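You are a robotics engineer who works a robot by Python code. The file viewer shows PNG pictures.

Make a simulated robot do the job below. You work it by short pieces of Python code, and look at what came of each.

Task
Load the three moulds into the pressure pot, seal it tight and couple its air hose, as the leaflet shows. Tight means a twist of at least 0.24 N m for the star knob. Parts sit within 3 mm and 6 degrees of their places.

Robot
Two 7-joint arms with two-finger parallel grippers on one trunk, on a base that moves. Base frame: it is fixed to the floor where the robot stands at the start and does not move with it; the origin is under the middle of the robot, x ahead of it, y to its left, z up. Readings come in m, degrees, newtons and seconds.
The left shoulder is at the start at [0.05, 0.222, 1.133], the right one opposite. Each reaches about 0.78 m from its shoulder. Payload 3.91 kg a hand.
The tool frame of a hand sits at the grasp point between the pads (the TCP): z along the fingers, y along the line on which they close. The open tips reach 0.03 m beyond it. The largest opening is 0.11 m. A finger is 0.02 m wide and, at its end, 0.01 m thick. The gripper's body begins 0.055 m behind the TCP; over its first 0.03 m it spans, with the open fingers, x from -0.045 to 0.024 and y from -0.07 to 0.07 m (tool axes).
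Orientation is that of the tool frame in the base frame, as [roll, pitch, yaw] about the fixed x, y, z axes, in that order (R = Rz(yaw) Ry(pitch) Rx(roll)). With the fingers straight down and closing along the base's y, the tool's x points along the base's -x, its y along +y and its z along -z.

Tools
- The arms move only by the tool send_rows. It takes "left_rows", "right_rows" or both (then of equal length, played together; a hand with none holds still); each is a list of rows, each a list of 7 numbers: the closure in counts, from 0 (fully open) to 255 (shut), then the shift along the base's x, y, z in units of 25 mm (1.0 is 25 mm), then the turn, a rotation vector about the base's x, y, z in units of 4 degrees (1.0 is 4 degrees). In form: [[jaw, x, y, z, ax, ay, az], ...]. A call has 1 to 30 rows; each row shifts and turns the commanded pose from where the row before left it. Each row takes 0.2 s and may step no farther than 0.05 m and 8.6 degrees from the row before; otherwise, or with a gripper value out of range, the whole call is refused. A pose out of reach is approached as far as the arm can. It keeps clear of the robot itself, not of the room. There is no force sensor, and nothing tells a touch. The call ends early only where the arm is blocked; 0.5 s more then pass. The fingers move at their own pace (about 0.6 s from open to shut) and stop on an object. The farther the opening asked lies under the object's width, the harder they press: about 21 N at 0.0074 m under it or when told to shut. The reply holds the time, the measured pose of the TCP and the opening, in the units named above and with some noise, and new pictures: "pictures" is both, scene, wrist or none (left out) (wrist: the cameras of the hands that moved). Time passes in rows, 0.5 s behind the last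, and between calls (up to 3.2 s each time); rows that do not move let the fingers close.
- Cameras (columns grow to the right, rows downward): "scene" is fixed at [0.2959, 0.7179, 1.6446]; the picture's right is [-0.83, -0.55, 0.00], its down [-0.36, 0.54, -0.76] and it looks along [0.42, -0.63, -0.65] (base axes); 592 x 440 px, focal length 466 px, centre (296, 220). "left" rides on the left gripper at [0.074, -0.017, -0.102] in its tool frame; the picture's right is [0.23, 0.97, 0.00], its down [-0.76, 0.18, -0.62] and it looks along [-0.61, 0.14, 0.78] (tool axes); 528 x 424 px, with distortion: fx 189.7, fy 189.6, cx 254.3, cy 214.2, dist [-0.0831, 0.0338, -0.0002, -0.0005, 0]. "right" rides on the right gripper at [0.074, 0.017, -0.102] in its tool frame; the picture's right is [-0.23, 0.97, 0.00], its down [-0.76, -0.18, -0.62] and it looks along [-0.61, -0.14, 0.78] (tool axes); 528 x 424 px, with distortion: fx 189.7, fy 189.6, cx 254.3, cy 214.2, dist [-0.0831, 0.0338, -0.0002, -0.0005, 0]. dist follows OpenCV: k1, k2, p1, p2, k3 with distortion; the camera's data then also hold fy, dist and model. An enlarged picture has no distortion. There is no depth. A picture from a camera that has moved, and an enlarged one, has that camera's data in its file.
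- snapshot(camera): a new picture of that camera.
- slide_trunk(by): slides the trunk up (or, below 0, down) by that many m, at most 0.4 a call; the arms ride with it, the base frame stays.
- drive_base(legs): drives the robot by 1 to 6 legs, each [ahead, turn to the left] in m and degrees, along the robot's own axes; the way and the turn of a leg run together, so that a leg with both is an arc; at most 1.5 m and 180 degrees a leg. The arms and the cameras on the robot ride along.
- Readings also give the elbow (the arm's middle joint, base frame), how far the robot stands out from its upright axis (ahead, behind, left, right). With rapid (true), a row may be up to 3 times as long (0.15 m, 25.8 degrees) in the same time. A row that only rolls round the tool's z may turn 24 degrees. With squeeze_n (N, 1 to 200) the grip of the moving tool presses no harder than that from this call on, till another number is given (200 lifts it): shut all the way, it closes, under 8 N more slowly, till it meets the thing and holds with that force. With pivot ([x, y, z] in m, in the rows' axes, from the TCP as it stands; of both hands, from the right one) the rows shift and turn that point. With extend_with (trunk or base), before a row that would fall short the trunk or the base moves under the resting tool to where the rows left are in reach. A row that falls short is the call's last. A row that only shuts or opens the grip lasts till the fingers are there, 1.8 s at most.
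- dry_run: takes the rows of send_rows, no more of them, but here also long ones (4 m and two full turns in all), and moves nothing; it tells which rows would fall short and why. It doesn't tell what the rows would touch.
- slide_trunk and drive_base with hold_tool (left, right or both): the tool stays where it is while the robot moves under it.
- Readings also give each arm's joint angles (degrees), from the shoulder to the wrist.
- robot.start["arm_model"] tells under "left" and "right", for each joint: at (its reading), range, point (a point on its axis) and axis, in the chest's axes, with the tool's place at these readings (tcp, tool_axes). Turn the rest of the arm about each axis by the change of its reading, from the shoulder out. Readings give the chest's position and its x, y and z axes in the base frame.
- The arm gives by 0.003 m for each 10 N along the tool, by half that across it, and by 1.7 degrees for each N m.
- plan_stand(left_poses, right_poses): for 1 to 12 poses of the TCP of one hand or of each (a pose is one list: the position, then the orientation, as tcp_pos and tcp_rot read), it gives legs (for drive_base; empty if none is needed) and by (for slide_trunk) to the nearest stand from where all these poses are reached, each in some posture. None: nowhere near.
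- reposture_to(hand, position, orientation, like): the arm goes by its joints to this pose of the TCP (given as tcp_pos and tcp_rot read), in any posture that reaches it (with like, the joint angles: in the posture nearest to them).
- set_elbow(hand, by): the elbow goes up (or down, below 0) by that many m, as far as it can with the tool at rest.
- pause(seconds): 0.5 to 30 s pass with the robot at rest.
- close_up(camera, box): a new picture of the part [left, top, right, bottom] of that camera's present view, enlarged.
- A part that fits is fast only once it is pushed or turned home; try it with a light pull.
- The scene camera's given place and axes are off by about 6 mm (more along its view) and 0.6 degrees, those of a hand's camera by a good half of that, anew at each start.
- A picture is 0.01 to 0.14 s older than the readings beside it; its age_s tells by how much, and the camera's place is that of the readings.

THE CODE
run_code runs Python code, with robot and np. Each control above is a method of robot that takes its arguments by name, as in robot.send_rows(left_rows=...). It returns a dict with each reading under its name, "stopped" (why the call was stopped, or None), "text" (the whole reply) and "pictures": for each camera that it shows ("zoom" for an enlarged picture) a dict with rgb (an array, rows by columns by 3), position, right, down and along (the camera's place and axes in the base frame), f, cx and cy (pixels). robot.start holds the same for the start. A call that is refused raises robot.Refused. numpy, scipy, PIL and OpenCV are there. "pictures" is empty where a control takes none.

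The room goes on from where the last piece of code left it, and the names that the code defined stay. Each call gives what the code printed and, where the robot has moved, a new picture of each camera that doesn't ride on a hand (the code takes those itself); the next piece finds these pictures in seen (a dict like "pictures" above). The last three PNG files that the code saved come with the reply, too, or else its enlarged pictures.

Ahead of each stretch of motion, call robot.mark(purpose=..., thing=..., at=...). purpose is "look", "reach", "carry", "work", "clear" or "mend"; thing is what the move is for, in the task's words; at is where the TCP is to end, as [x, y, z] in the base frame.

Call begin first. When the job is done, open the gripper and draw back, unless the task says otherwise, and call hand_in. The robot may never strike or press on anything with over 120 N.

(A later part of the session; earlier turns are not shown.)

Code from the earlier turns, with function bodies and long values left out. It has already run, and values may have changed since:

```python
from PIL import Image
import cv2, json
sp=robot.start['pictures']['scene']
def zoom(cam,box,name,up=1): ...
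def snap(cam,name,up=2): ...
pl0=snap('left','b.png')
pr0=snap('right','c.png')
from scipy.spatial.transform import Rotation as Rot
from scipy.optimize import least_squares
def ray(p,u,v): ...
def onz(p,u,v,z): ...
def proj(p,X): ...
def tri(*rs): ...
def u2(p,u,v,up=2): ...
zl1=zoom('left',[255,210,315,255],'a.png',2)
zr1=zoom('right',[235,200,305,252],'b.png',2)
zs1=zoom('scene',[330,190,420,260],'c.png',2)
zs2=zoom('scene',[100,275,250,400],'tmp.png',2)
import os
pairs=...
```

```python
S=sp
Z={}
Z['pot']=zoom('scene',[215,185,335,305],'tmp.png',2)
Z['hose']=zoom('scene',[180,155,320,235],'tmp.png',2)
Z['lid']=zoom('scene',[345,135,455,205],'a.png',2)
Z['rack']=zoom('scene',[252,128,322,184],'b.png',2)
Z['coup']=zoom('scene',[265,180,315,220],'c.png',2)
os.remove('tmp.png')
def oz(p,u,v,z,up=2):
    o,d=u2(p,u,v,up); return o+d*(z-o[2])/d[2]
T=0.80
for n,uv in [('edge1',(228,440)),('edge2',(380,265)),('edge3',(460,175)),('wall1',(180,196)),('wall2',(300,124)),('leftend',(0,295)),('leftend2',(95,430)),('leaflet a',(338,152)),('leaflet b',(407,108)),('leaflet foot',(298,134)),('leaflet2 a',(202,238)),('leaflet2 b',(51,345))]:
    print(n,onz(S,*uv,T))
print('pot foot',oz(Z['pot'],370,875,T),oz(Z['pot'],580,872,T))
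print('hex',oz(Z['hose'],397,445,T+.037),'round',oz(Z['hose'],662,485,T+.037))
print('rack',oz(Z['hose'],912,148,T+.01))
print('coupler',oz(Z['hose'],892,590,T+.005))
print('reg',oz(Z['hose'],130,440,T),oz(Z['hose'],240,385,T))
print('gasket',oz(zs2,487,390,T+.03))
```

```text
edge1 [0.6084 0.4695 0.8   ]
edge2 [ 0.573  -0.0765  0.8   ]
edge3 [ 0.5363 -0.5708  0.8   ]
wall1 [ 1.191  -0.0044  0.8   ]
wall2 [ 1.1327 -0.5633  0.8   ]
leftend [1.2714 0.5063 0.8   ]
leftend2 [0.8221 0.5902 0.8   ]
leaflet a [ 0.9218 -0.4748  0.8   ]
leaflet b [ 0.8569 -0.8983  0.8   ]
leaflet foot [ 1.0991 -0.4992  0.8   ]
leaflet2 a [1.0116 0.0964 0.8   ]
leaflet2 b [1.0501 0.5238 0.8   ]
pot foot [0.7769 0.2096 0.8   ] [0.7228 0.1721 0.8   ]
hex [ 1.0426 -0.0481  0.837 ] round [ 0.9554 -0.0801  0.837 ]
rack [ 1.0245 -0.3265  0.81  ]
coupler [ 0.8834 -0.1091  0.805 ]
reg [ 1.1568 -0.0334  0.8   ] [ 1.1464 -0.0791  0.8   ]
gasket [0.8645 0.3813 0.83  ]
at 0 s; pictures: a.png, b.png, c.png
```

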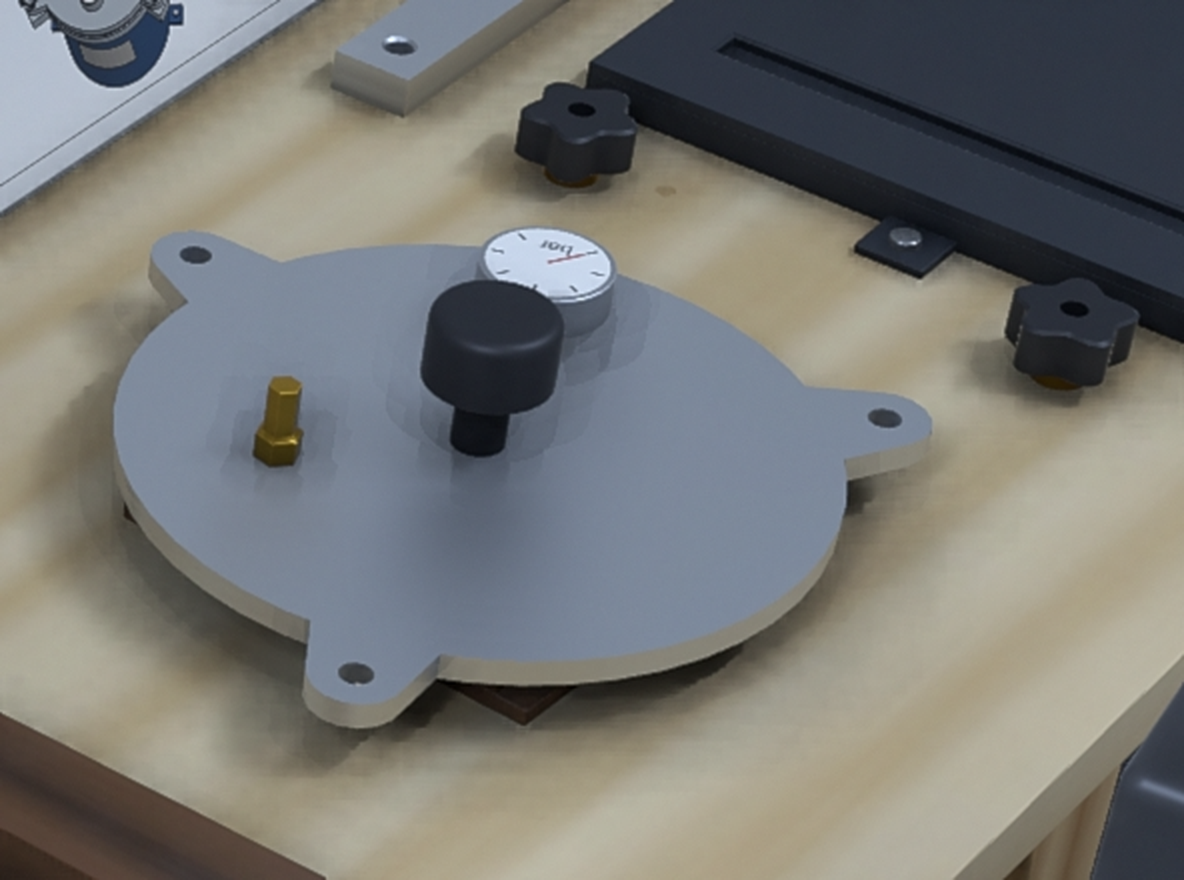

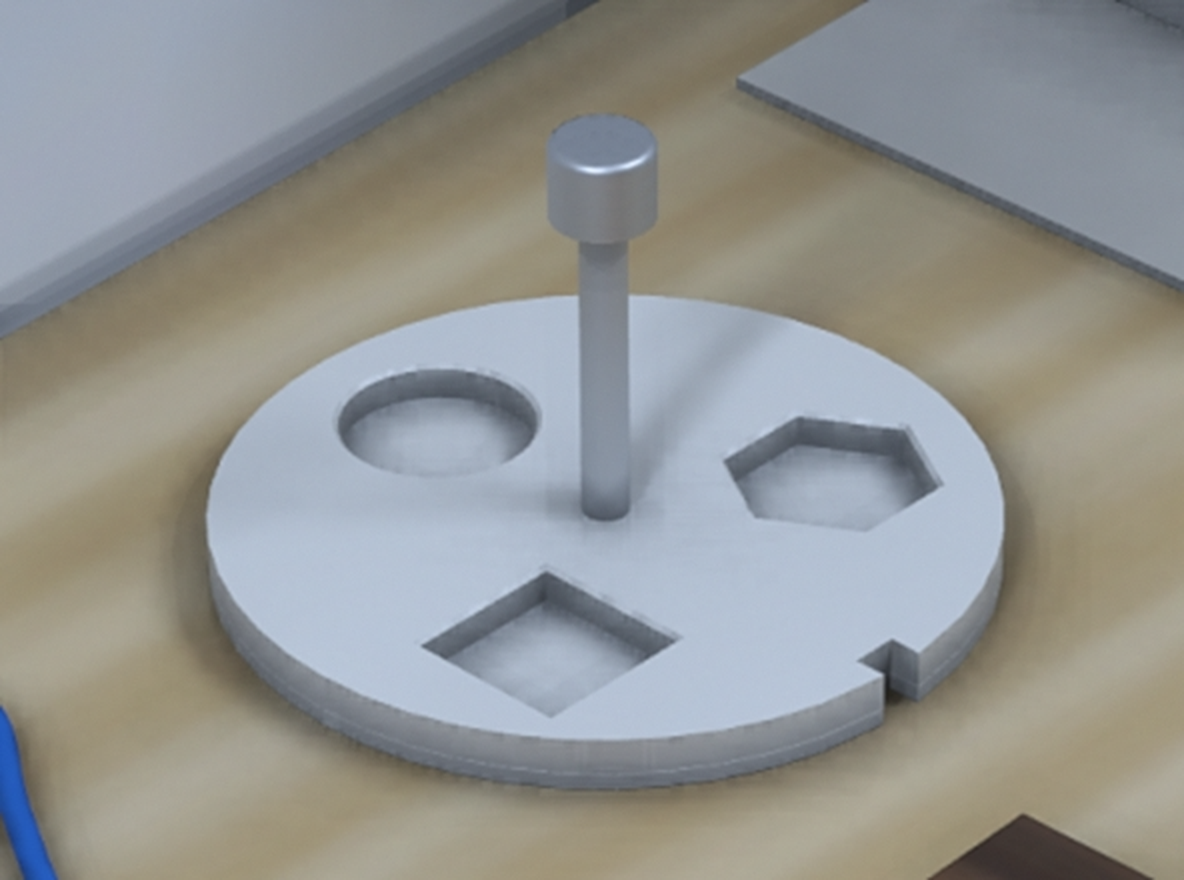

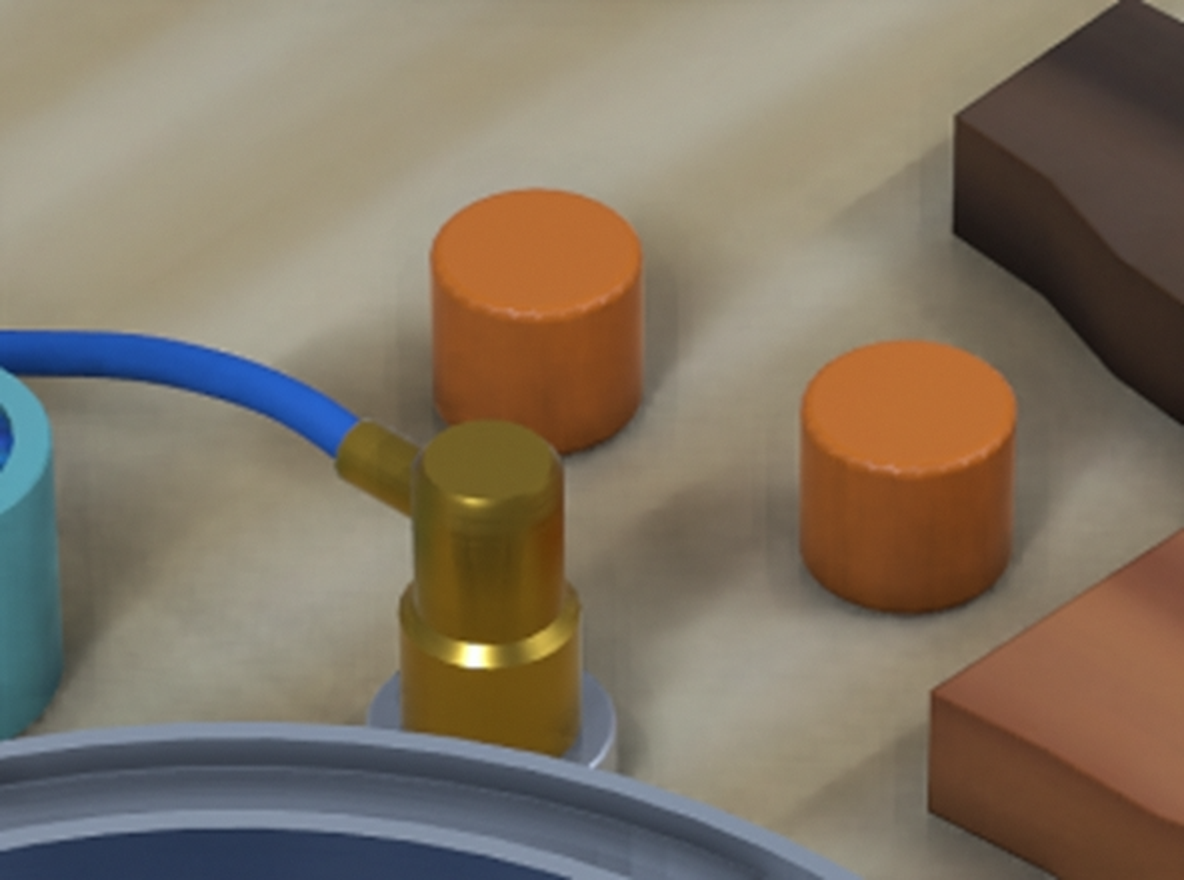

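```python
def fitcirc(p,pts,z,up=2):
    P=np.array([oz(p,u,v,z,up) for u,v in pts])[:,:2]
    c=P.mean(0)
    r=least_squares(lambda q:np.linalg.norm(P-q[:2],axis=1)-q[2],[c[0],c[1],.05])
    return r.x,np.abs(r.fun).max()
rim=[(241,430),(575,204),(905,432),(580,666),(300,300),(850,305),(300,565),(850,565)]
inner=[(300,430),(847,430),(575,240),(575,619)]
for z in (.90,.91,.92,.93,.94): print(z,fitcirc(Z['pot'],rim,z),fitcirc(Z['pot'],inner,z))
print('bot',fitcirc(Z['pot'],[(580,873),(315,700),(852,700),(420,836),(750,833),(350,777),(820,770)],T))
print('rack bot',fitcirc(Z['rack'],[(605,790),(212,580),(1000,585),(330,727),(850,738)],T))
for z in (.81,.812,.815): print('rack top',z,fitcirc(Z['rack'],[(605,741),(207,515),(1004,520),(605,295)],z), oz(Z['rack'],606,507,z))
for z in (.88,.89,.90): print('rack head',z,fitcirc(Z['rack'],[(548,145),(657,145),(603,114),(603,175)],z))
for z in (.82,.83,.84): print('lid',z,fitcirc(Z['lid'],[(114,415),(440,244),(846,490),(550,660),(200,563),(750,345)],z),[oz(Z['lid'],*q,z)[:2] for q in [(196,255),(885,418),(356,673)]], oz(Z['lid'],478,440,z))
for z in (.87,.88,.89): print('lid knob',z,fitcirc(Z['lid'],[(428,316),(563,320),(495,280),(495,355)],z))
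for z in (.92,.93,.94): print('studs base',z,[oz(Z['pot'],*q,z)[:2] for q in [(311,257),(933,342),(476,708)]])
print('wheels',[onz(pr0,u/2,v/2,0.03) for u,v in [(492,105),(640,65)]], onz(pl0,485/2,62/2,.03))
print('legs',[onz(pr0,u/2,v/2,0.0) for u,v in [(388,298),(730,268),(95,340)]], [onz(pl0,u/2,v/2,0) for u,v in [(225,190),(572,312)]])
```

```text
0.9 (array([0.7814, 0.0888, 0.106 ]), np.float64(0.002444790329662494)) (array([0.7812, 0.0889, 0.0871]), np.float64(0.0004400461174807052))
0.91 (array([0.7749, 0.0973, 0.1045]), np.float64(0.002411956722398398)) (array([0.7746, 0.0974, 0.0859]), np.float64(0.00043413628506991375))
0.92 (array([0.7684, 0.1057, 0.1031]), np.float64(0.0023791231156262693)) (array([0.7681, 0.1058, 0.0847]), np.float64(0.0004282264522070811))
0.93 (array([0.7619, 0.1142, 0.1017]), np.float64(0.002346289508273827)) (array([0.7616, 0.1143, 0.0836]), np.float64(0.0004223166198083078))
0.94 (array([0.7554, 0.1226, 0.1003]), np.float64(0.0023134559012388672)) (array([0.7551, 0.1227, 0.0824]), np.float64(0.0004164067872669125))
bot (array([0.7731, 0.0983, 0.0903]), np.float64(0.0011312580490020624))
rack bot (array([ 1.0225, -0.324 ,  0.0814]), np.float64(0.00047491705423099995))
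rack top 0.81 (array([ 1.0246, -0.327 ,  0.0825]), np.float64(0.0004985322166660977)) [ 1.0249 -0.3276  0.81  ]
rack top 0.812 (array([ 1.0228, -0.3245,  0.0823]), np.float64(0.0004973375552276699)) [ 1.0231 -0.3251  0.812 ]
rack top 0.815 (array([ 1.0202, -0.3208,  0.082 ]), np.float64(0.0004955455629334499)) [ 1.0205 -0.3213  0.815 ]
rack head 0.88 (array([ 1.0396, -0.3492,  0.0115]), np.float64(0.0004926414631295679))
rack head 0.89 (array([ 1.0299, -0.3352,  0.0114]), np.float64(0.0004861983377257694))
rack head 0.9 (array([ 1.0201, -0.3213,  0.0112]), np.float64(0.00047975521228445575))
lid 0.82 (array([ 0.7231, -0.4437,  0.1045]), np.float64(0.0018753686030067301)) [array([ 0.8362, -0.4882]), array([ 0.6289, -0.521 ]), array([ 0.7023, -0.3244])] [ 0.7225 -0.4451  0.82  ]
lid 0.83 (array([ 0.7179, -0.4296,  0.1032]), np.float64(0.0018526258349242097)) [array([ 0.8297, -0.4736]), array([ 0.6249, -0.506 ]), array([ 0.6974, -0.3118])] [ 0.7173 -0.431   0.83  ]
lid 0.84 (array([ 0.7127, -0.4155,  0.102 ]), np.float64(0.0018298830671013427)) [array([ 0.8231, -0.4589]), array([ 0.6208, -0.491 ]), array([ 0.6925, -0.2991])] [ 0.7122 -0.4169  0.84  ]
lid knob 0.87 (array([ 0.7186, -0.4328,  0.0191]), np.float64(0.0002865755129077205))
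lid knob 0.88 (array([ 0.7131, -0.418 ,  0.0188]), np.float64(0.0002828758551947398))
lid knob 0.89 (array([ 0.7077, -0.4031,  0.0186]), np.float64(0.00027917619744509056))
studs base 0.92 [array([0.8844, 0.0914]), array([0.6941, 0.0144]), array([0.7211, 0.2181])]
studs base 0.93 [array([0.8763, 0.1001]), array([0.6887, 0.0241]), array([0.7152, 0.225 ])]
studs base 0.94 [array([0.8681, 0.1087]), array([0.6832, 0.0338]), array([0.7093, 0.2319])]
wheels [array([ 0.1678, -0.1339,  0.03  ]), array([0.1753, 0.2364, 0.03  ])] [0.1406 0.0919 0.03  ]
legs [array([ 0.5834, -0.6082,  0.    ]), array([0.7368, 0.5231, 0.    ]), array([ 0.4623, -1.7559,  0.    ])] [array([ 0.5781, -0.6111,  0.    ]), array([0.7108, 0.5119, 0.    ])]
at 0 s; pictures: none, as the robot has not moved
```

```python
za=zoom('right',[190,0,370,110],'a.png',2)
zb=zoom('left',[140,0,320,110],'b.png',2)
zc=zoom('scene',[400,0,592,440],'c.png',2)
print(tri(ray(pr0,640/2,65/2),ray(pl0,485/2,62/2)))
print(tri(ray(pr0,492/2,105/2),ray(pl0,355/2,12/2)))
```

```text
(array([0.1925, 0.1211, 0.4482]), [0.006249614894929583, 0.006249614894929585])
(array([ 0.1747, -0.1258,  0.3161]), [0.011075154797096642, 0.011075154797096544])
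at 0 s; pictures: a.png, b.png, c.png
```

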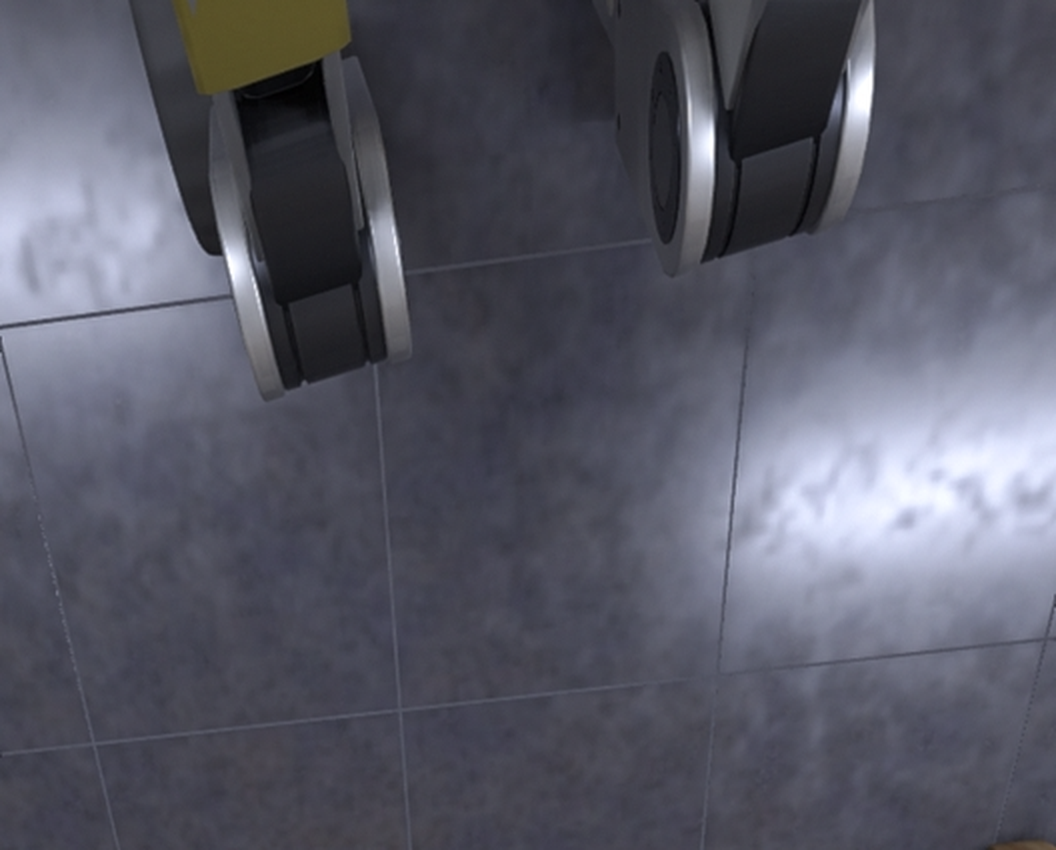

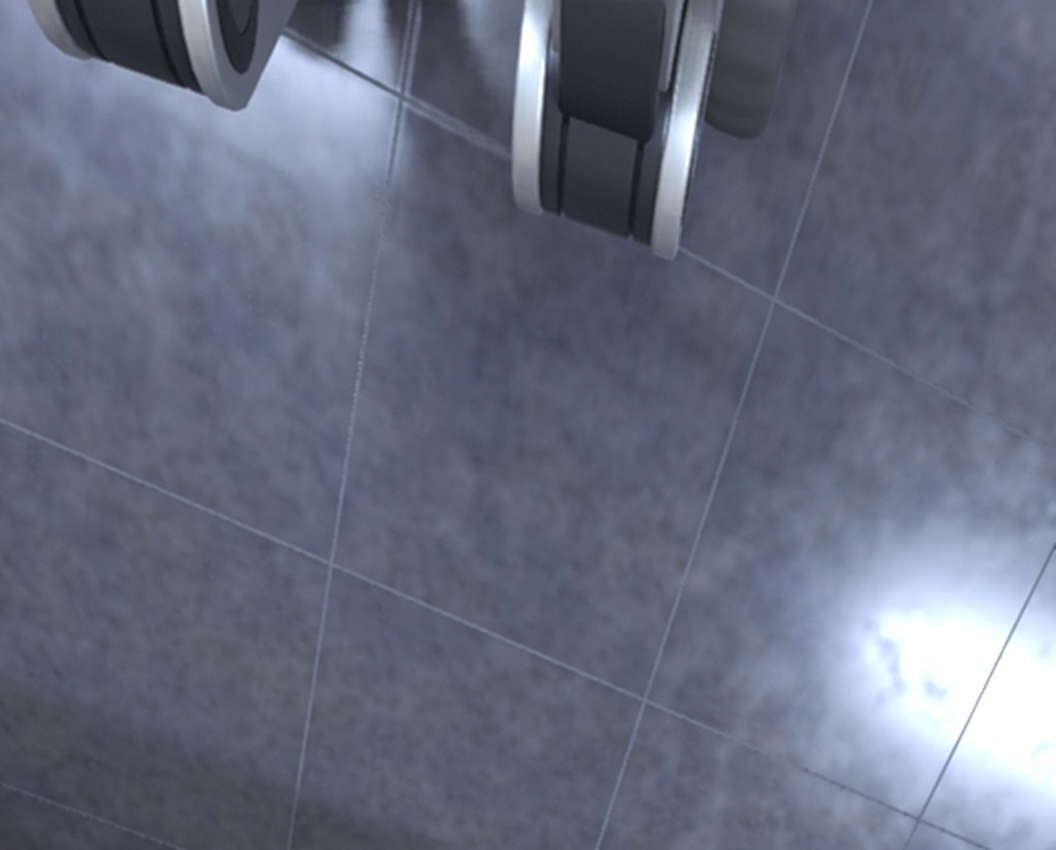

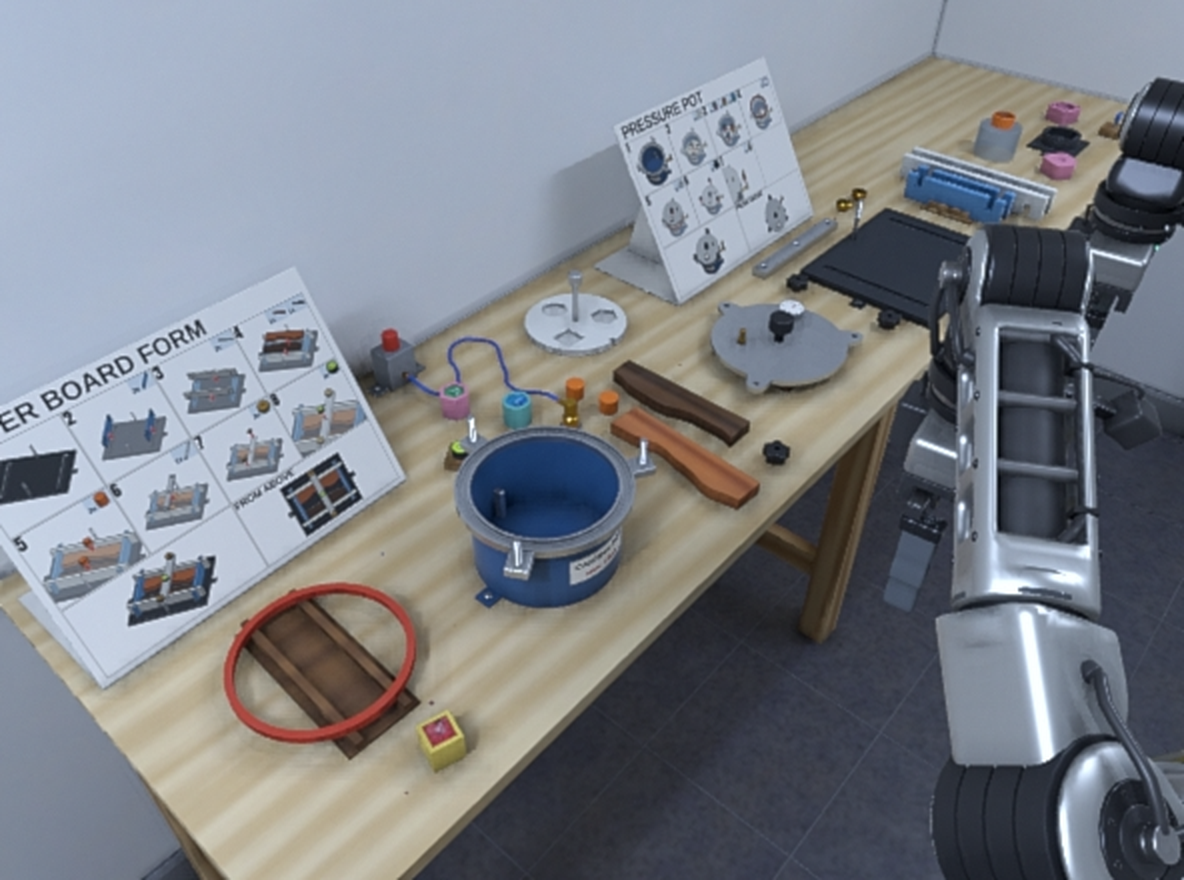

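```python
import time
c=np.array([1.0230,-0.3248])
def pol(X,c): d=np.array(X)[:2]-c; return round(float(np.hypot(*d)),4),round(float(np.degrees(np.arctan2(d[1],d[0]))),1)
zt=.812
sq=np.array([oz(Z['rack'],*q,zt) for q in [(547,569),(680,637),(551,716),(423,647)]])
hx=np.array([oz(Z['rack'],*q,zt) for q in [(724,461),(801,417),(907,427),(942,484),(867,530),(756,517)]])
print('sq',pol(sq.mean(0),c),[pol(sq[i]-sq[i-1],np.zeros(2)) for i in range(4)])
print('hex',pol(hx.mean(0),c),[pol(h,hx.mean(0)[:2]) for h in hx])
rc=fitcirc(Z['rack'],[(337,421),(541,421),(440,368),(438,476)],zt);print('round',rc,pol(rc[0],c))
print('notch',[pol(oz(Z['rack'],*q,zt),c) for q in [(884,676),(860,661),(893,640),(918,654)]],[oz(Z['rack'],*q,zt) for q in [(884,676),(860,661),(893,640),(918,654)]])
pc=np.array([.7735,.0986])
print('rib bot',[pol(oz(Z['pot'],*q,.805),pc) for q in [(396,537),(414,546),(430,535)]])
for z in (.84,.85,.86): print('rib top',z,[pol(oz(Z['pot'],*q,z),pc) for q in [(387,441),(404,432),(423,444),(406,454)]])
hm=np.array([oz(Z['hose'],*q,.837) for q in [(339,432),(396,405),(453,417),(456,457),(400,485),(341,472)]])
print('hex mould',hm.mean(0),[pol(h,hm.mean(0)[:2]) for h in hm])
print('round mould',fitcirc(Z['hose'],[(602,485),(723,485),(662,446),(662,523)],.837))
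print(robot.plan_stand(right_poses=[[1.023,-.325,.90,180,0,180],[.773,.098,.91,180,0,180]]))
print(robot.plan_stand(left_poses=[[1.043,-.048,.85,180,0,180],[.773,.098,.87,180,0,180]]))
print(robot.plan_stand(right_poses=[[1.023,-.325,.90,180,0,180],[.773,.098,.91,180,0,180]],left_poses=[[1.043,-.048,.85,180,0,180],[.773,.098,.87,180,0,180]]))
```

```text
sq (0.0497, 111.5) [(0.037, -97.3), (0.0365, 171.7), (0.0375, 81.1), (0.0355, -9.0)]
hex (0.0487, -130.5) [(0.0229, 22.9), (0.022, -39.3), (0.0233, -98.5), (0.0229, -157.3), (0.0226, 141.2), (0.0231, 80.0)]
round (array([ 1.0705, -0.3324,  0.021 ]), np.float64(0.0002790044108262994)) (0.0481, -9.1)
notch [(0.0827, 166.5), (0.0757, 166.6), (0.0755, 174.2), (0.0824, 173.7)] [array([ 0.9425, -0.3055,  0.812 ]), array([ 0.9494, -0.3073,  0.812 ]), array([ 0.9479, -0.3172,  0.812 ]), array([ 0.9411, -0.3158,  0.812 ])]
rib bot [(0.0858, -4.8), (0.078, -5.3), (0.0777, -10.8)]
rib top 0.84 [(0.0944, -9.5), (0.0937, -13.8), (0.0847, -14.6), (0.0849, -9.6)]
rib top 0.85 [(0.0863, -5.2), (0.0851, -9.7), (0.0762, -10.1), (0.077, -4.7)]
rib top 0.86 [(0.0789, 0.1), (0.0771, -4.8), (0.0682, -4.5), (0.0698, 1.3)]
hex mould [ 1.0427 -0.0485  0.837 ] [(0.0216, 15.2), (0.0222, -48.5), (0.0229, -104.6), (0.0215, -165.1), (0.0223, 132.2), (0.0228, 75.0)]
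round mould (array([ 0.9556, -0.0807,  0.0204]), np.float64(0.0003338193787363296))
{'stopped': None, 'text': 'legs: [[0.0, -11.3], [0.3824, 0.0], [0.0, 71.3]]\nby: 0.0', 'legs': [[0.0, -11.3], [0.3824, 0.0], [0.0, 71.3]], 'by': 0.0, 'pictures': {}}
{'stopped': None, 'text': 'legs: [[0.0, -11.3], [0.3824, 0.0], [0.0, -48.7]]\nby: -0.2', 'legs': [[0.0, -11.3], [0.3824, 0.0], [0.0, -48.7]], 'by': -0.2, 'pictures': {}}
{'stopped': None, 'text': 'legs: None\nby: None', 'legs': None, 'by': None, 'pictures': {}}
at 0 s; pictures: scene
```

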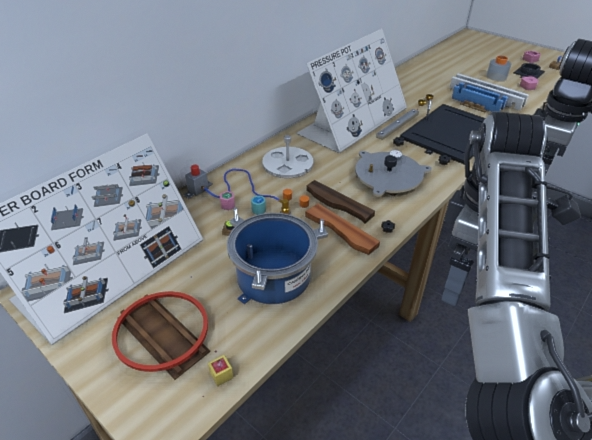

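```python
AM=robot.start['arm_model']
def rotm(a,t):
    a=np.asarray(a,float);a=a/np.linalg.norm(a);K=np.array([[0,-a[2],a[1]],[a[2],0,-a[0]],[-a[1],a[0],0]])
    return np.eye(3)+np.sin(t)*K+(1-np.cos(t))*K@K
def fk(h,q,full=False):
    m=AM[h];R=np.eye(3);t=np.zeros(3);pts=[];axs=[]
    for i in range(7):
        p=np.array(m['point'][i]);a=np.array(m['axis'][i])
        pts.append(R@p+t);axs.append(R@a)
        Ri=rotm(a,np.radians(q[i]-m['at'][i]))
        t=R@(p-Ri@p)+t;R=R@Ri
    P=R@np.array(m['tcp'])+t;Rt=R@np.array(m['tool_axes']).T
    return (P,Rt,np.array(pts),np.array(axs)) if full else (P,Rt)
def Rz(d): return rotm([0,0,1],np.radians(d))
def RD(psi,tilt=0):
    # fingers down, tool x at azimuth psi; tilt>0 leans the hand's body toward tool +x (camera side)
    return Rz(psi)@np.diag([1.,-1,-1])@rotm([0,1,0],np.radians(-tilt))
def ik(h,P,R,base,q0,w=0.002,it=60):
    # base=(x,y,heading,chest z)
    B=Rz(base[2]);Pc=B.T@(np.array(P)-[base[0],base[1],base[3]]);Rc=B.T@R
    rg=np.array(AM[h]['range']);q=np.clip(np.array(q0,float),rg[:,0]+1,rg[:,1]-1)
    for k in range(it):
        p,r,pts,axs=fk(h,q,True)
        e=np.r_[Pc-p,0.3*Rot.from_matrix(Rc@r.T).as_rotvec()]
        if np.linalg.norm(e)<2e-4:break
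        J=np.r_[np.cross(axs,p-pts).T,0.3*axs.T]
        free=np.ones(7,bool)
        for _ in range(3):
            Jf=J*free
            dq=np.degrees(Jf.T@np.linalg.solve(Jf@Jf.T+w*w*np.eye(6)+1e-4*np.eye(6),e))
            bad=((q+dq<rg[:,0]+1)&(dq<0)&(q<rg[:,0]+1.01))|((q+dq>rg[:,1]-1)&(dq>0)&(q>rg[:,1]-1.01))
            if not bad.any():break
            free&=~bad
        dq*=min(1,15/max(1e-9,np.abs(dq).max()))
        q=np.clip(q+dq,rg[:,0]+1,rg[:,1]-1)
    return q,np.linalg.norm(e)
print(RD(180),RD(180,15)[:,2])
q0={h:AM[h]['at'] for h in AM}
for h in AM: print(h,fk(h,q0[h])[0])
for pose in ([1.3,0,.9,180,0,180],[1.12,0,.9,180,0,180],[1.08,0,.9,180,0,180]):
    print(pose,robot.plan_stand(right_poses=[pose])['text'])
print(robot.plan_stand(right_poses=[[1.023,-.325,.90,180,0,180],[1.043,-.048,.85,180,0,195],[.773,.098,.91,180,0,180],[.72,-.43,.88,180,0,180],[.78,-.6,.84,180,0,180]],left_poses=[[.70,.38,.85,180,0,180],[.78,.36,.85,180,0,180],[.773,.098,.91,180,0,180]])['text'])
print(robot.plan_stand(right_poses=[[1.0,-.3,.90,180,0,180]],left_poses=[[1.0,.15,.90,180,0,180]])['text'])
print(robot.plan_stand(right_poses=[[.97,-.3,.90,180,0,180]],left_poses=[[.97,.15,.90,180,0,180]])['text'])
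print(robot.plan_stand(right_poses=[[1.04,-.3,.90,180,0,180]],left_poses=[[1.04,.15,.90,180,0,180]])['text'])
```

```text
[[-1.  0.  0.]
 [ 0.  1.  0.]
 [ 0.  0. -1.]] [ 0.2588 -0.     -0.9659]
left [0.351  0.1993 0.0446]
right [ 0.318  -0.1242  0.0334]
[1.3, 0, 0.9, 180, 0, 180] legs: None
by: None
[1.12, 0, 0.9, 180, 0, 180] legs: [[0.0, 11.3], [0.3824, 0.0], [0.0, 48.7]]
by: 0.0
[1.08, 0, 0.9, 180, 0, 180] legs: [[0.0, 11.3], [0.3824, 0.0], [0.0, 48.7]]
by: 0.0
legs: [[0.375, 0.0], [0.0, 30.0]]
by: -0.1
legs: [[0.0, 9.5], [0.4562, 0.0], [0.0, -9.5]]
by: 0.0
legs: [[0.0, 9.5], [0.4562, 0.0], [0.0, -9.5]]
by: 0.0
legs: None
by: None
at 0 s; pictures: scene
```

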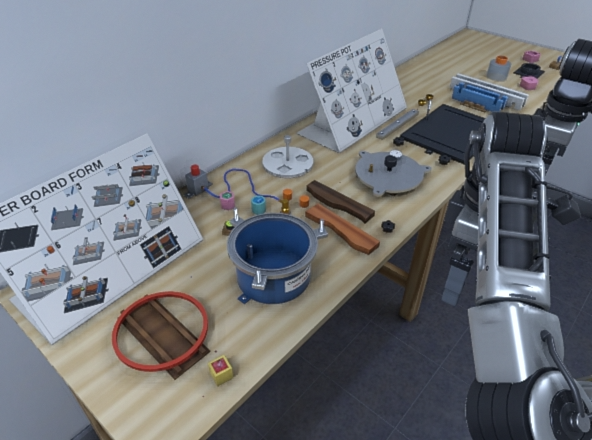

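```python
import pickle
def hires(cam,box,s=6):
    W,H=(592,440) if cam=='scene' else (528,424)
    tw,th=W/s,H/s
    x0,y0,x1,y1=box
    nx=max(1,int(np.ceil((x1-x0-tw)/(tw*.85)))+1);ny=max(1,int(np.ceil((y1-y0-th)/(th*.85)))+1)
    tiles=[]
    for y in (np.linspace(y0,y1-th,ny) if ny>1 else [(y0+y1-th)/2]):
        for x in (np.linspace(x0,x1-tw,nx) if nx>1 else [(x0+x1-tw)/2]):
            x=min(max(x,0),W-tw);y=min(max(y,0),H-th)
            tiles.append(robot.close_up(camera=cam,box=[int(round(x)),int(round(y)),min(W,int(round(x+tw))),min(H,int(round(y+th)))])['pictures']['zoom'])
    f=(466.5 if cam=='scene' else 189.7)*s
    lo=np.min([[-t['cx']/t['f'],-t['cy']/t['f']] for t in tiles],0)
    hi=np.max([[(t['rgb'].shape[1]-1-t['cx'])/t['f'],(t['rgb'].shape[0]-1-t['cy'])/t['f']] for t in tiles],0)
    w,h=((hi-lo)*f).astype(int)+1;cx,cy=-lo*f
    acc=np.zeros((h,w,3),np.float32);ws=np.zeros((h,w),np.float32)
    for t in tiles:
        k=f/t['f'];M=np.array([[k,0,cx-k*t['cx']],[0,k,cy-k*t['cy']]])
        hh,ww=t['rgb'].shape[:2]
        wt=np.outer(np.minimum(np.arange(hh),np.arange(hh)[::-1])+.01,np.minimum(np.arange(ww),np.arange(ww)[::-1])+.01).astype(np.float32)
        wi=cv2.warpAffine(wt,M,(w,h),flags=cv2.INTER_LINEAR)
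        acc+=cv2.warpAffine(t['rgb'].astype(np.float32),M,(w,h),flags=cv2.INTER_CUBIC,borderMode=cv2.BORDER_REPLICATE)*wi[...,None];ws+=wi
    out={k:np.array(tiles[0][k]) for k in('position','right','down','along')}
    out.update(rgb=np.clip(acc/np.maximum(ws,1e-6)[...,None],0,255).astype(np.uint8),f=f,cx=cx,cy=cy,cam=cam,ntiles=len(tiles))
    return out
def crop(p,box,k=1):
    x0,y0,x1,y1=[int(b) for b in box]
    M=np.array([[k,0,-k*x0],[0,k,-k*y0]],float)
    q=dict(p);q['rgb']=cv2.warpAffine(p['rgb'],M,(int((x1-x0)*k),int((y1-y0)*k)),flags=cv2.INTER_CUBIC if k>=1 else cv2.INTER_AREA)
    q['f']=p['f']*k;q['cx']=(p['cx']-x0)*k;q['cy']=(p['cy']-y0)*k
    return q
def save(p,name): Image.fromarray(p['rgb'] if isinstance(p,dict) else p).save(name)
t0=time.time()
H0=hires('scene',[95,110,475,400],6)
print(H0['rgb'].shape,H0['ntiles'],time.time()-t0)
HL0=hires('left',[0,130,340,260],4)
HR0=hires('right',[60,170,480,290],4)
save(cv2.resize(H0['rgb'],None,fx=.6,fy=.6,interpolation=cv2.INTER_AREA),'a.png');save(HL0,'b.png');save(HR0,'c.png')
print(HL0['rgb'].shape,HR0['rgb'].shape)
```

```text
(1743, 2283, 3) 25 11.064780235290527
(548, 1408, 3) (515, 1766, 3)
at 0 s; pictures: a.png, b.png, c.png
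```

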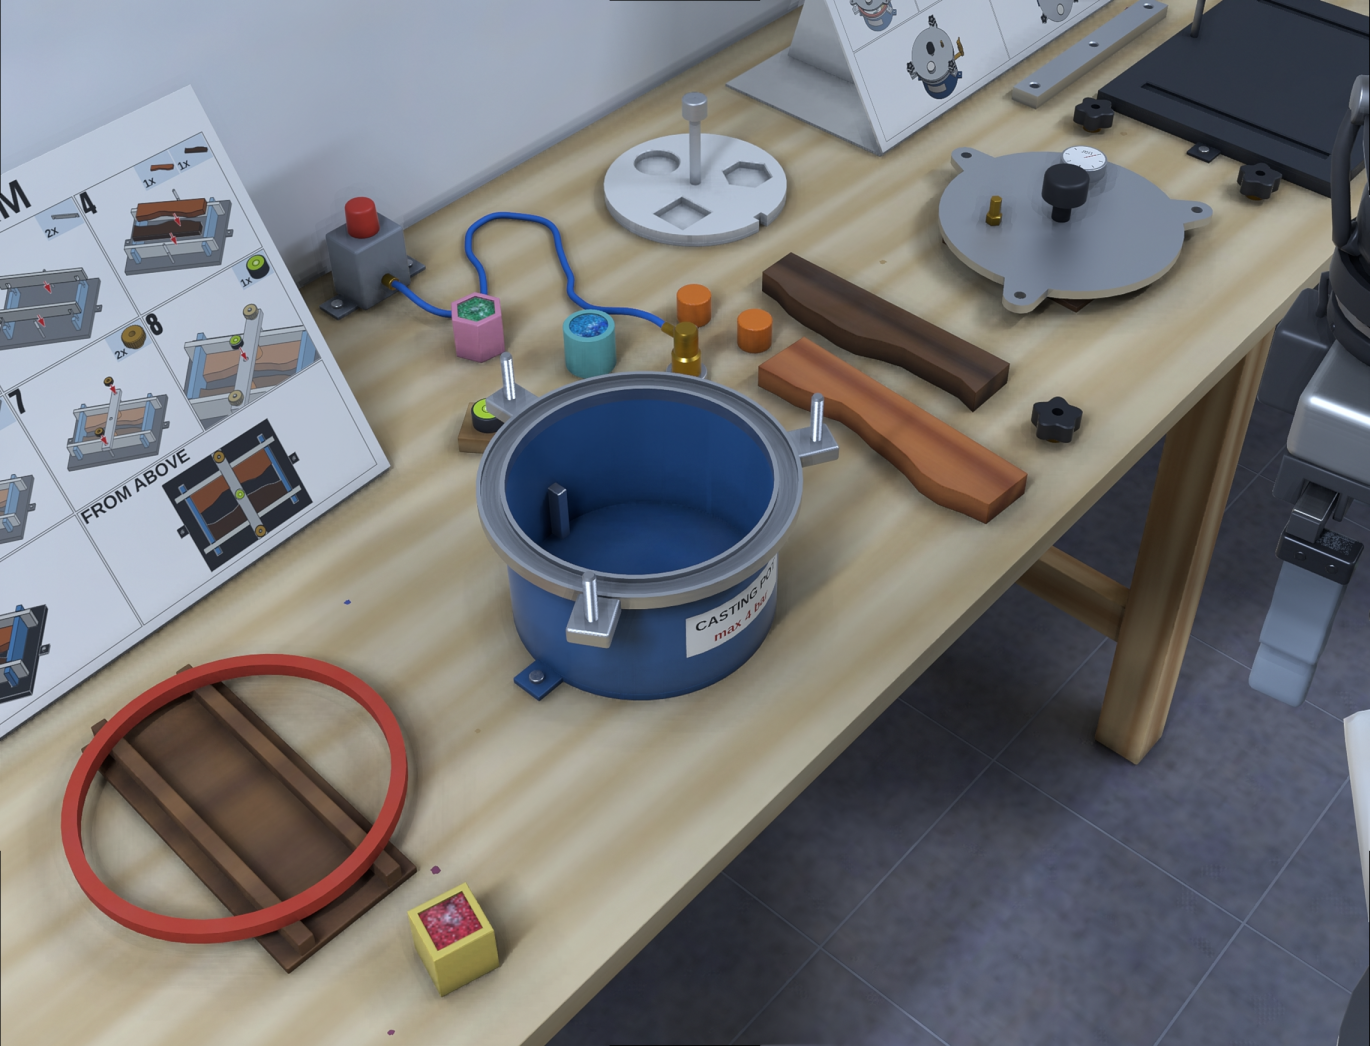

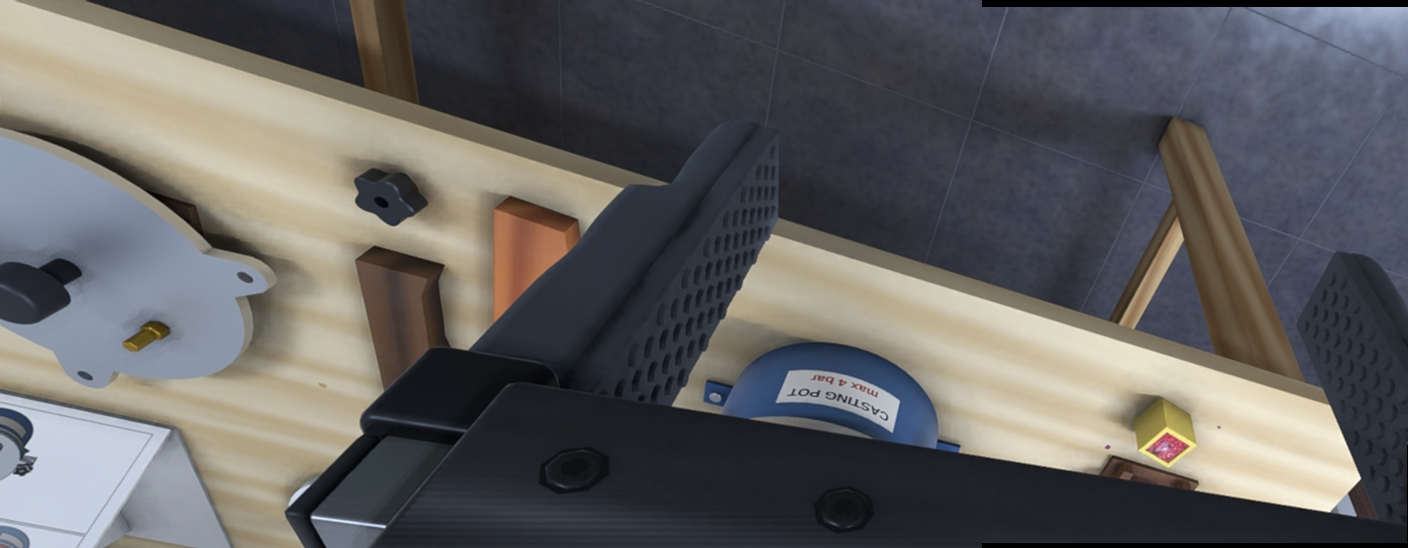

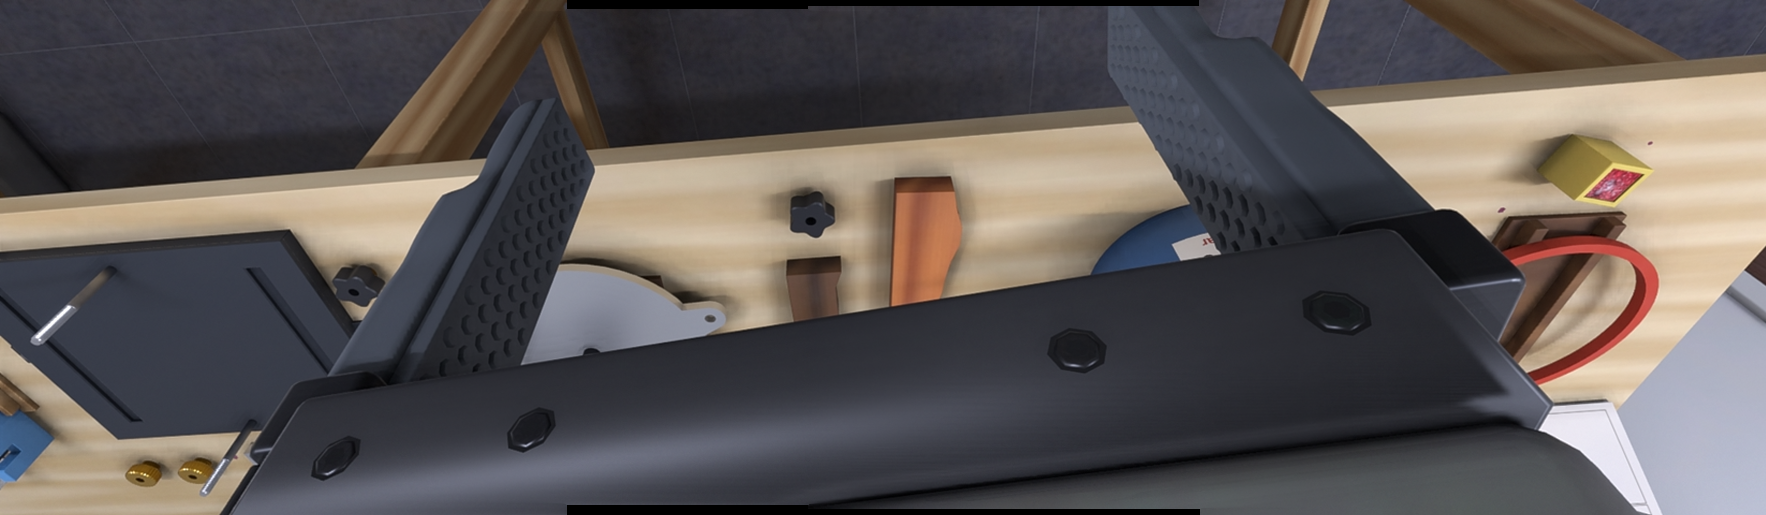

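```python
def Rof(rpy): return Rot.from_euler('xyz',rpy,degrees=True).as_matrix()
st=robot.start
Pr,Rr=np.array(st['right_tcp_pos']),Rof(st['right_tcp_rot'])
def toolx(p,uv,P,R,x):
    o,d=ray(p,*uv);o=R.T@(o-P);d=R.T@d
    return o+d*(x-o[0])/d[0]
for uv in [(556,99),(522,103),(478,178),(443,195),(425,235),(330,372),(415,372),(294,383),(255,445)]: print(uv,toolx(HR0,uv,Pr,Rr,.01))
print('far',toolx(HR0,(594,168),Pr,Rr,-.01))
for uv in [(1108,6),(1212,35),(1260,40),(1325,100),(1430,208),(1465,213),(1522,280),(1340,228)]: print(uv,toolx(HR0,uv,Pr,Rr,.01))
poses={'right':[('rack',[1.023,-.325,.89],170),('rack up',[1.0,-.3,.99],170),('over pot',[.773,.098,1.03],-7),('in pot',[.773,.098,.895],-7),('hex',[1.043,-.048,.853],195),('hexin',[.804,.137,.862],203),('round',[.956,-.08,.853],0),('roundin',[.725,.104,.862],-7),('lid',[.718,-.43,.87],150),('lid on',[.773,.098,.97],43),('k1',[.611,-.199,.835],180),('k2',[.78,-.6,.835],120),('k3',[.62,-.58,.835],90),('s1',[.89,.084,.96],180),('s2',[.70,.006,.96],180),('s3',[.727,.21,.96],180),('coup',[.883,-.109,.86],90)],
'left':[('sq',[.70,.377,.853],156),('sqin',[.793,.053,.862],174),('gask',[.85,.29,.86],170),('gaskin',[.68,.11,.94],270),('k1',[.611,-.199,.835],150),('s2',[.70,.006,.96],180),('s3',[.727,.21,.96],180)]}
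for base in [(.38,.03,30,1.133),(.39,-.01,22,1.133)]:
    print(base)
    for h in poses:
        for n,P,psi in poses[h]:
            q,e=ik(h,P,RD(psi),base,q0[h],it=150)
            sh=np.array([base[0],base[1],base[3]])+Rz(base[2])@np.array(AM[h]['point'][1])
            print(' ',h,n,'d=%.3f'%np.linalg.norm(np.array(P)+[0,0,.19]-sh),'err %.3f'%e,np.round(q))
```

```text
(556, 99) [ 0.01   -0.0501  0.0237]
(522, 103) [ 0.01   -0.0576  0.025 ]
(478, 178) [ 0.01   -0.0578  0.0013]
(443, 195) [ 0.01   -0.063  -0.0018]
(425, 235) [ 0.01   -0.0617 -0.0121]
(330, 372) [ 0.01   -0.0636 -0.0382]
(415, 372) [ 0.01   -0.0503 -0.0406]
(294, 383) [ 0.01   -0.0684 -0.0391]
(255, 445) [ 0.01   -0.0681 -0.0482]
far [-0.01   -0.0522  0.0284]
(1108, 6) [0.01   0.0501 0.0158]
(1212, 35) [0.01   0.0605 0.0008]
(1260, 40) [ 0.01    0.0656 -0.0029]
(1325, 100) [ 0.01    0.0662 -0.0192]
(1430, 208) [ 0.01    0.0661 -0.0402]
(1465, 213) [ 0.01    0.0685 -0.0417]
(1522, 280) [ 0.01    0.0677 -0.051 ]
(1340, 228) [ 0.01   0.057 -0.041]
(0.38, 0.03, 30, 1.133)
  right rack d=0.526 err 0.000 [  75.   80.  -83.   61.  -89.   82. -160.]
  right rack up d=0.495 err 0.000 [  92.   85.  -83.   73.  -93.   99. -152.]
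  right over pot d=0.346 err 0.222 [  91.   14.  -66.  143.  -73.  114. -171.]
  right in pot d=0.339 err 0.136 [ 141.  -12. -146.  136. -112.   22. -171.]
  right hex d=0.524 err 0.000 [  74.   49.  -79.   61.  -99.   84. -154.]
  right hexin d=0.393 err 0.000 [  76.   36.  -88.  104. -103.   87. -105.]
  right round d=0.435 err 0.324 [ 116.   16. -146.  138. -126.   65. -171.]
  right roundin d=0.318 err 0.098 [ 137.  -15. -146.  134. -113.   20. -171.]
  right lid d=0.353 err 0.000 [  96.  144. -105.  114.  -99.   82. -149.]
  right lid on d=0.336 err 0.000 [102.  43. -99. 118. -82.  85.  61.]
  right k1 d=0.146 err 0.070 [  -5.  114.  -70.  143. -145.   26.  -82.]
  right k2 d=0.535 err 0.000 [ 110.  122. -112.   57.  -96.   80. -153.]
  right k3 d=0.464 err 0.000 [  74.  142. -118.   84.  -70.   55. -128.]
  right s1 d=0.419 err 0.000 [ 85.  45. -81.  97. -92.  96. -99.]
  right s2 d=0.220 err 0.003 [ 84.  58. -79. 143. -87.  96. -65.]
  right s3 d=0.398 err 0.000 [ 91.  19. -88. 103. -88.  92. -67.]
  right coup d=0.359 err 0.000 [ 77.  79. -92. 112. -98.  77. -26.]
  left sq d=0.419 err 0.000 [ 81.  36. -95.  97.  81. -81.   8.]
  left sqin d=0.525 err 0.000 [  85.  -22. -101.   61.   90.  -79.   48.]
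  left gask d=0.546 err 0.000 [ 83.  -0. -95.  51.  87. -82.  12.]
  left gaskin d=0.393 err 0.000 [ 104.   -1. -102.  104.  101.  -75.  162.]
  left k1 d=0.548 err 0.200 [  28.  -22.  -95.   87.   45. -108.   64.]
  left s2 d=0.457 err 0.000 [101. -20. -95.  86. 101. -83.  75.]
  left s3 d=0.417 err 0.000 [ 95.  13. -92.  97.  95. -88.  55.]
(0.39, -0.01, 22, 1.133)
  right rack d=0.522 err 0.000 [  75.   66.  -78.   62.  -94.   86. -152.]
  right rack up d=0.494 err 0.000 [  88.   70.  -78.   73.  -94.  100. -145.]
  right over pot d=0.399 err 0.249 [  86.    8.  -70.  143.  -85.  114. -171.]
  right in pot d=0.392 err 0.121 [ 147.  -22. -146.  129. -120.    7. -171.]
  right hex d=0.552 err 0.000 [  77.   29.  -81.   48. -100.   84. -155.]
  right hexin d=0.446 err 0.000 [  78.   16.  -90.   89. -101.   86. -108.]
  right round d=0.461 err 0.307 [ 122.    7. -146.  134. -132.   50. -171.]
  right roundin d=0.374 err 0.088 [ 140.  -22. -146.  128. -121.    9. -171.]
  right lid d=0.314 err 0.000 [  83.  130. -103.  123.  -96.   73. -134.]
  right lid on d=0.390 err 0.000 [ 103.   23. -100.  105.  -80.   83.   59.]
  right k1 d=0.141 err 0.075 [   7.   84.  -53.  143. -125.   70.  -96.]
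  right k2 d=0.492 err 0.000 [  96.  114. -114.   74.  -87.   72. -138.]
  right k3 d=0.410 err 0.000 [  81.  141. -112.   99.  -87.   62. -112.]
  right s1 d=0.465 err 0.000 [  88.   25.  -83.   83.  -93.   95. -101.]
  right s2 d=0.272 err 0.000 [ 90.  38. -86. 133. -87.  93. -63.]
  right s3 d=0.457 err 0.000 [ 92.   1. -90.  85. -88.  91. -73.]
  right coup d=0.383 err 0.000 [ 79.  60. -92. 106. -99.  81. -21.]
  left sq d=0.393 err 0.000 [ 80.  54. -94. 104.  81. -80.   5.]
  left sqin d=0.476 err 0.000 [  85.   -3. -100.   80.   87.  -79.   55.]
  left gask d=0.509 err 0.000 [ 82.  20. -94.  67.  86. -81.  16.]
  left gaskin d=0.343 err 0.000 [ 103.   15. -103.  116.   98.  -76.  166.]
  left k1 d=0.499 err 0.142 [  32.  -22.  -86.   87.   42. -114.   63.]
  left s2 d=0.405 err 0.000 [100.  -4. -95. 101.  99. -83.  82.]
  left s3 d=0.374 err 0.000 [ 94.  30. -92. 109.  94. -89.  56.]
at 0 s; pictures: none, as the robot has not moved
```

```python
robot.mark(purpose='reach',thing='mould rack',at=[1.023,-.325,.89])
r=robot.drive_base(legs=[[0.265,-3],[0.118,28]])
print(r['text'])
last=r
```

```text
time: 3.5
left_tcp_pos: [0.6045, 0.3457, 1.1783]
left_tcp_rot: [-179.8, 0.0, -154.3]
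left_grip_width: 0.1103
left_joint angles: [118.2, 48.0, -77.6, 106.5, 120.1, -114.8, 67.6]
left_elbow: [0.401, 0.5049, 1.2355]
right_tcp_pos: [0.7143, 0.0391, 1.1667]
right_tcp_rot: [180.0, 0.0, -154.6]
right_grip_width: 0.1102
right_joint angles: [109.4, 35.3, -65.5, 111.6, -59.5, 115.2, -93.2]
right_elbow: [0.7959, -0.2036, 1.2245]
trunk travel left (down, up): [-0.375, 0.107]
robot x, y, heading: [0.3745, 0.0168, 25.5]
stands out: [0.396, 0.293, 0.497, 0.447]
chest position: [0.3735, 0.0154, 1.1327]
chest axes: [[0.9029, 0.4299, -0.0001], [-0.4299, 0.9029, -0.0002], [0.0, 0.0003, 1.0]]
at 4 s; pictures: scene
```

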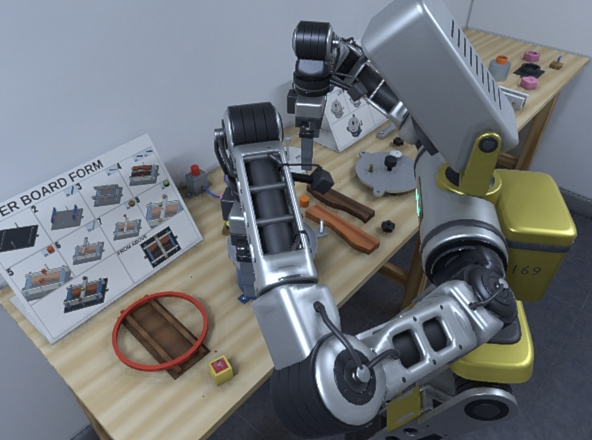

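```python
V={}
def handview(h,name,s=4,box=(30,20,500,270)):
    r=robot.snapshot(camera=h)
    v=hires(h,box,s)
    v['P']=np.array(r[h+'_tcp_pos']) if h+'_tcp_pos' in r else np.array(last[h+'_tcp_pos'])
    v['R']=Rof(r[h+'_tcp_rot'] if h+'_tcp_rot' in r else last[h+'_tcp_rot'])
    v['raw']=r['pictures'][h]
    V[name]=v
    return v
r=robot.snapshot(camera='right');print(r['text'],r['pictures']['right']['position'])
r=robot.snapshot(camera='right');print(r['text'],r['pictures']['right']['position'])
v=handview('right','R1');save(v,'a.png');print(v['rgb'].shape,v['position'])
v=handview('left','L1');save(v,'b.png');print(v['rgb'].shape)
```

```text
taken [0.6395 0.0232 1.2683]
taken [0.6395 0.0232 1.2683]
(1057, 1965, 3) [0.6395 0.0232 1.2683]
(1057, 1965, 3)
at 4 s; pictures: a.png, b.png
```

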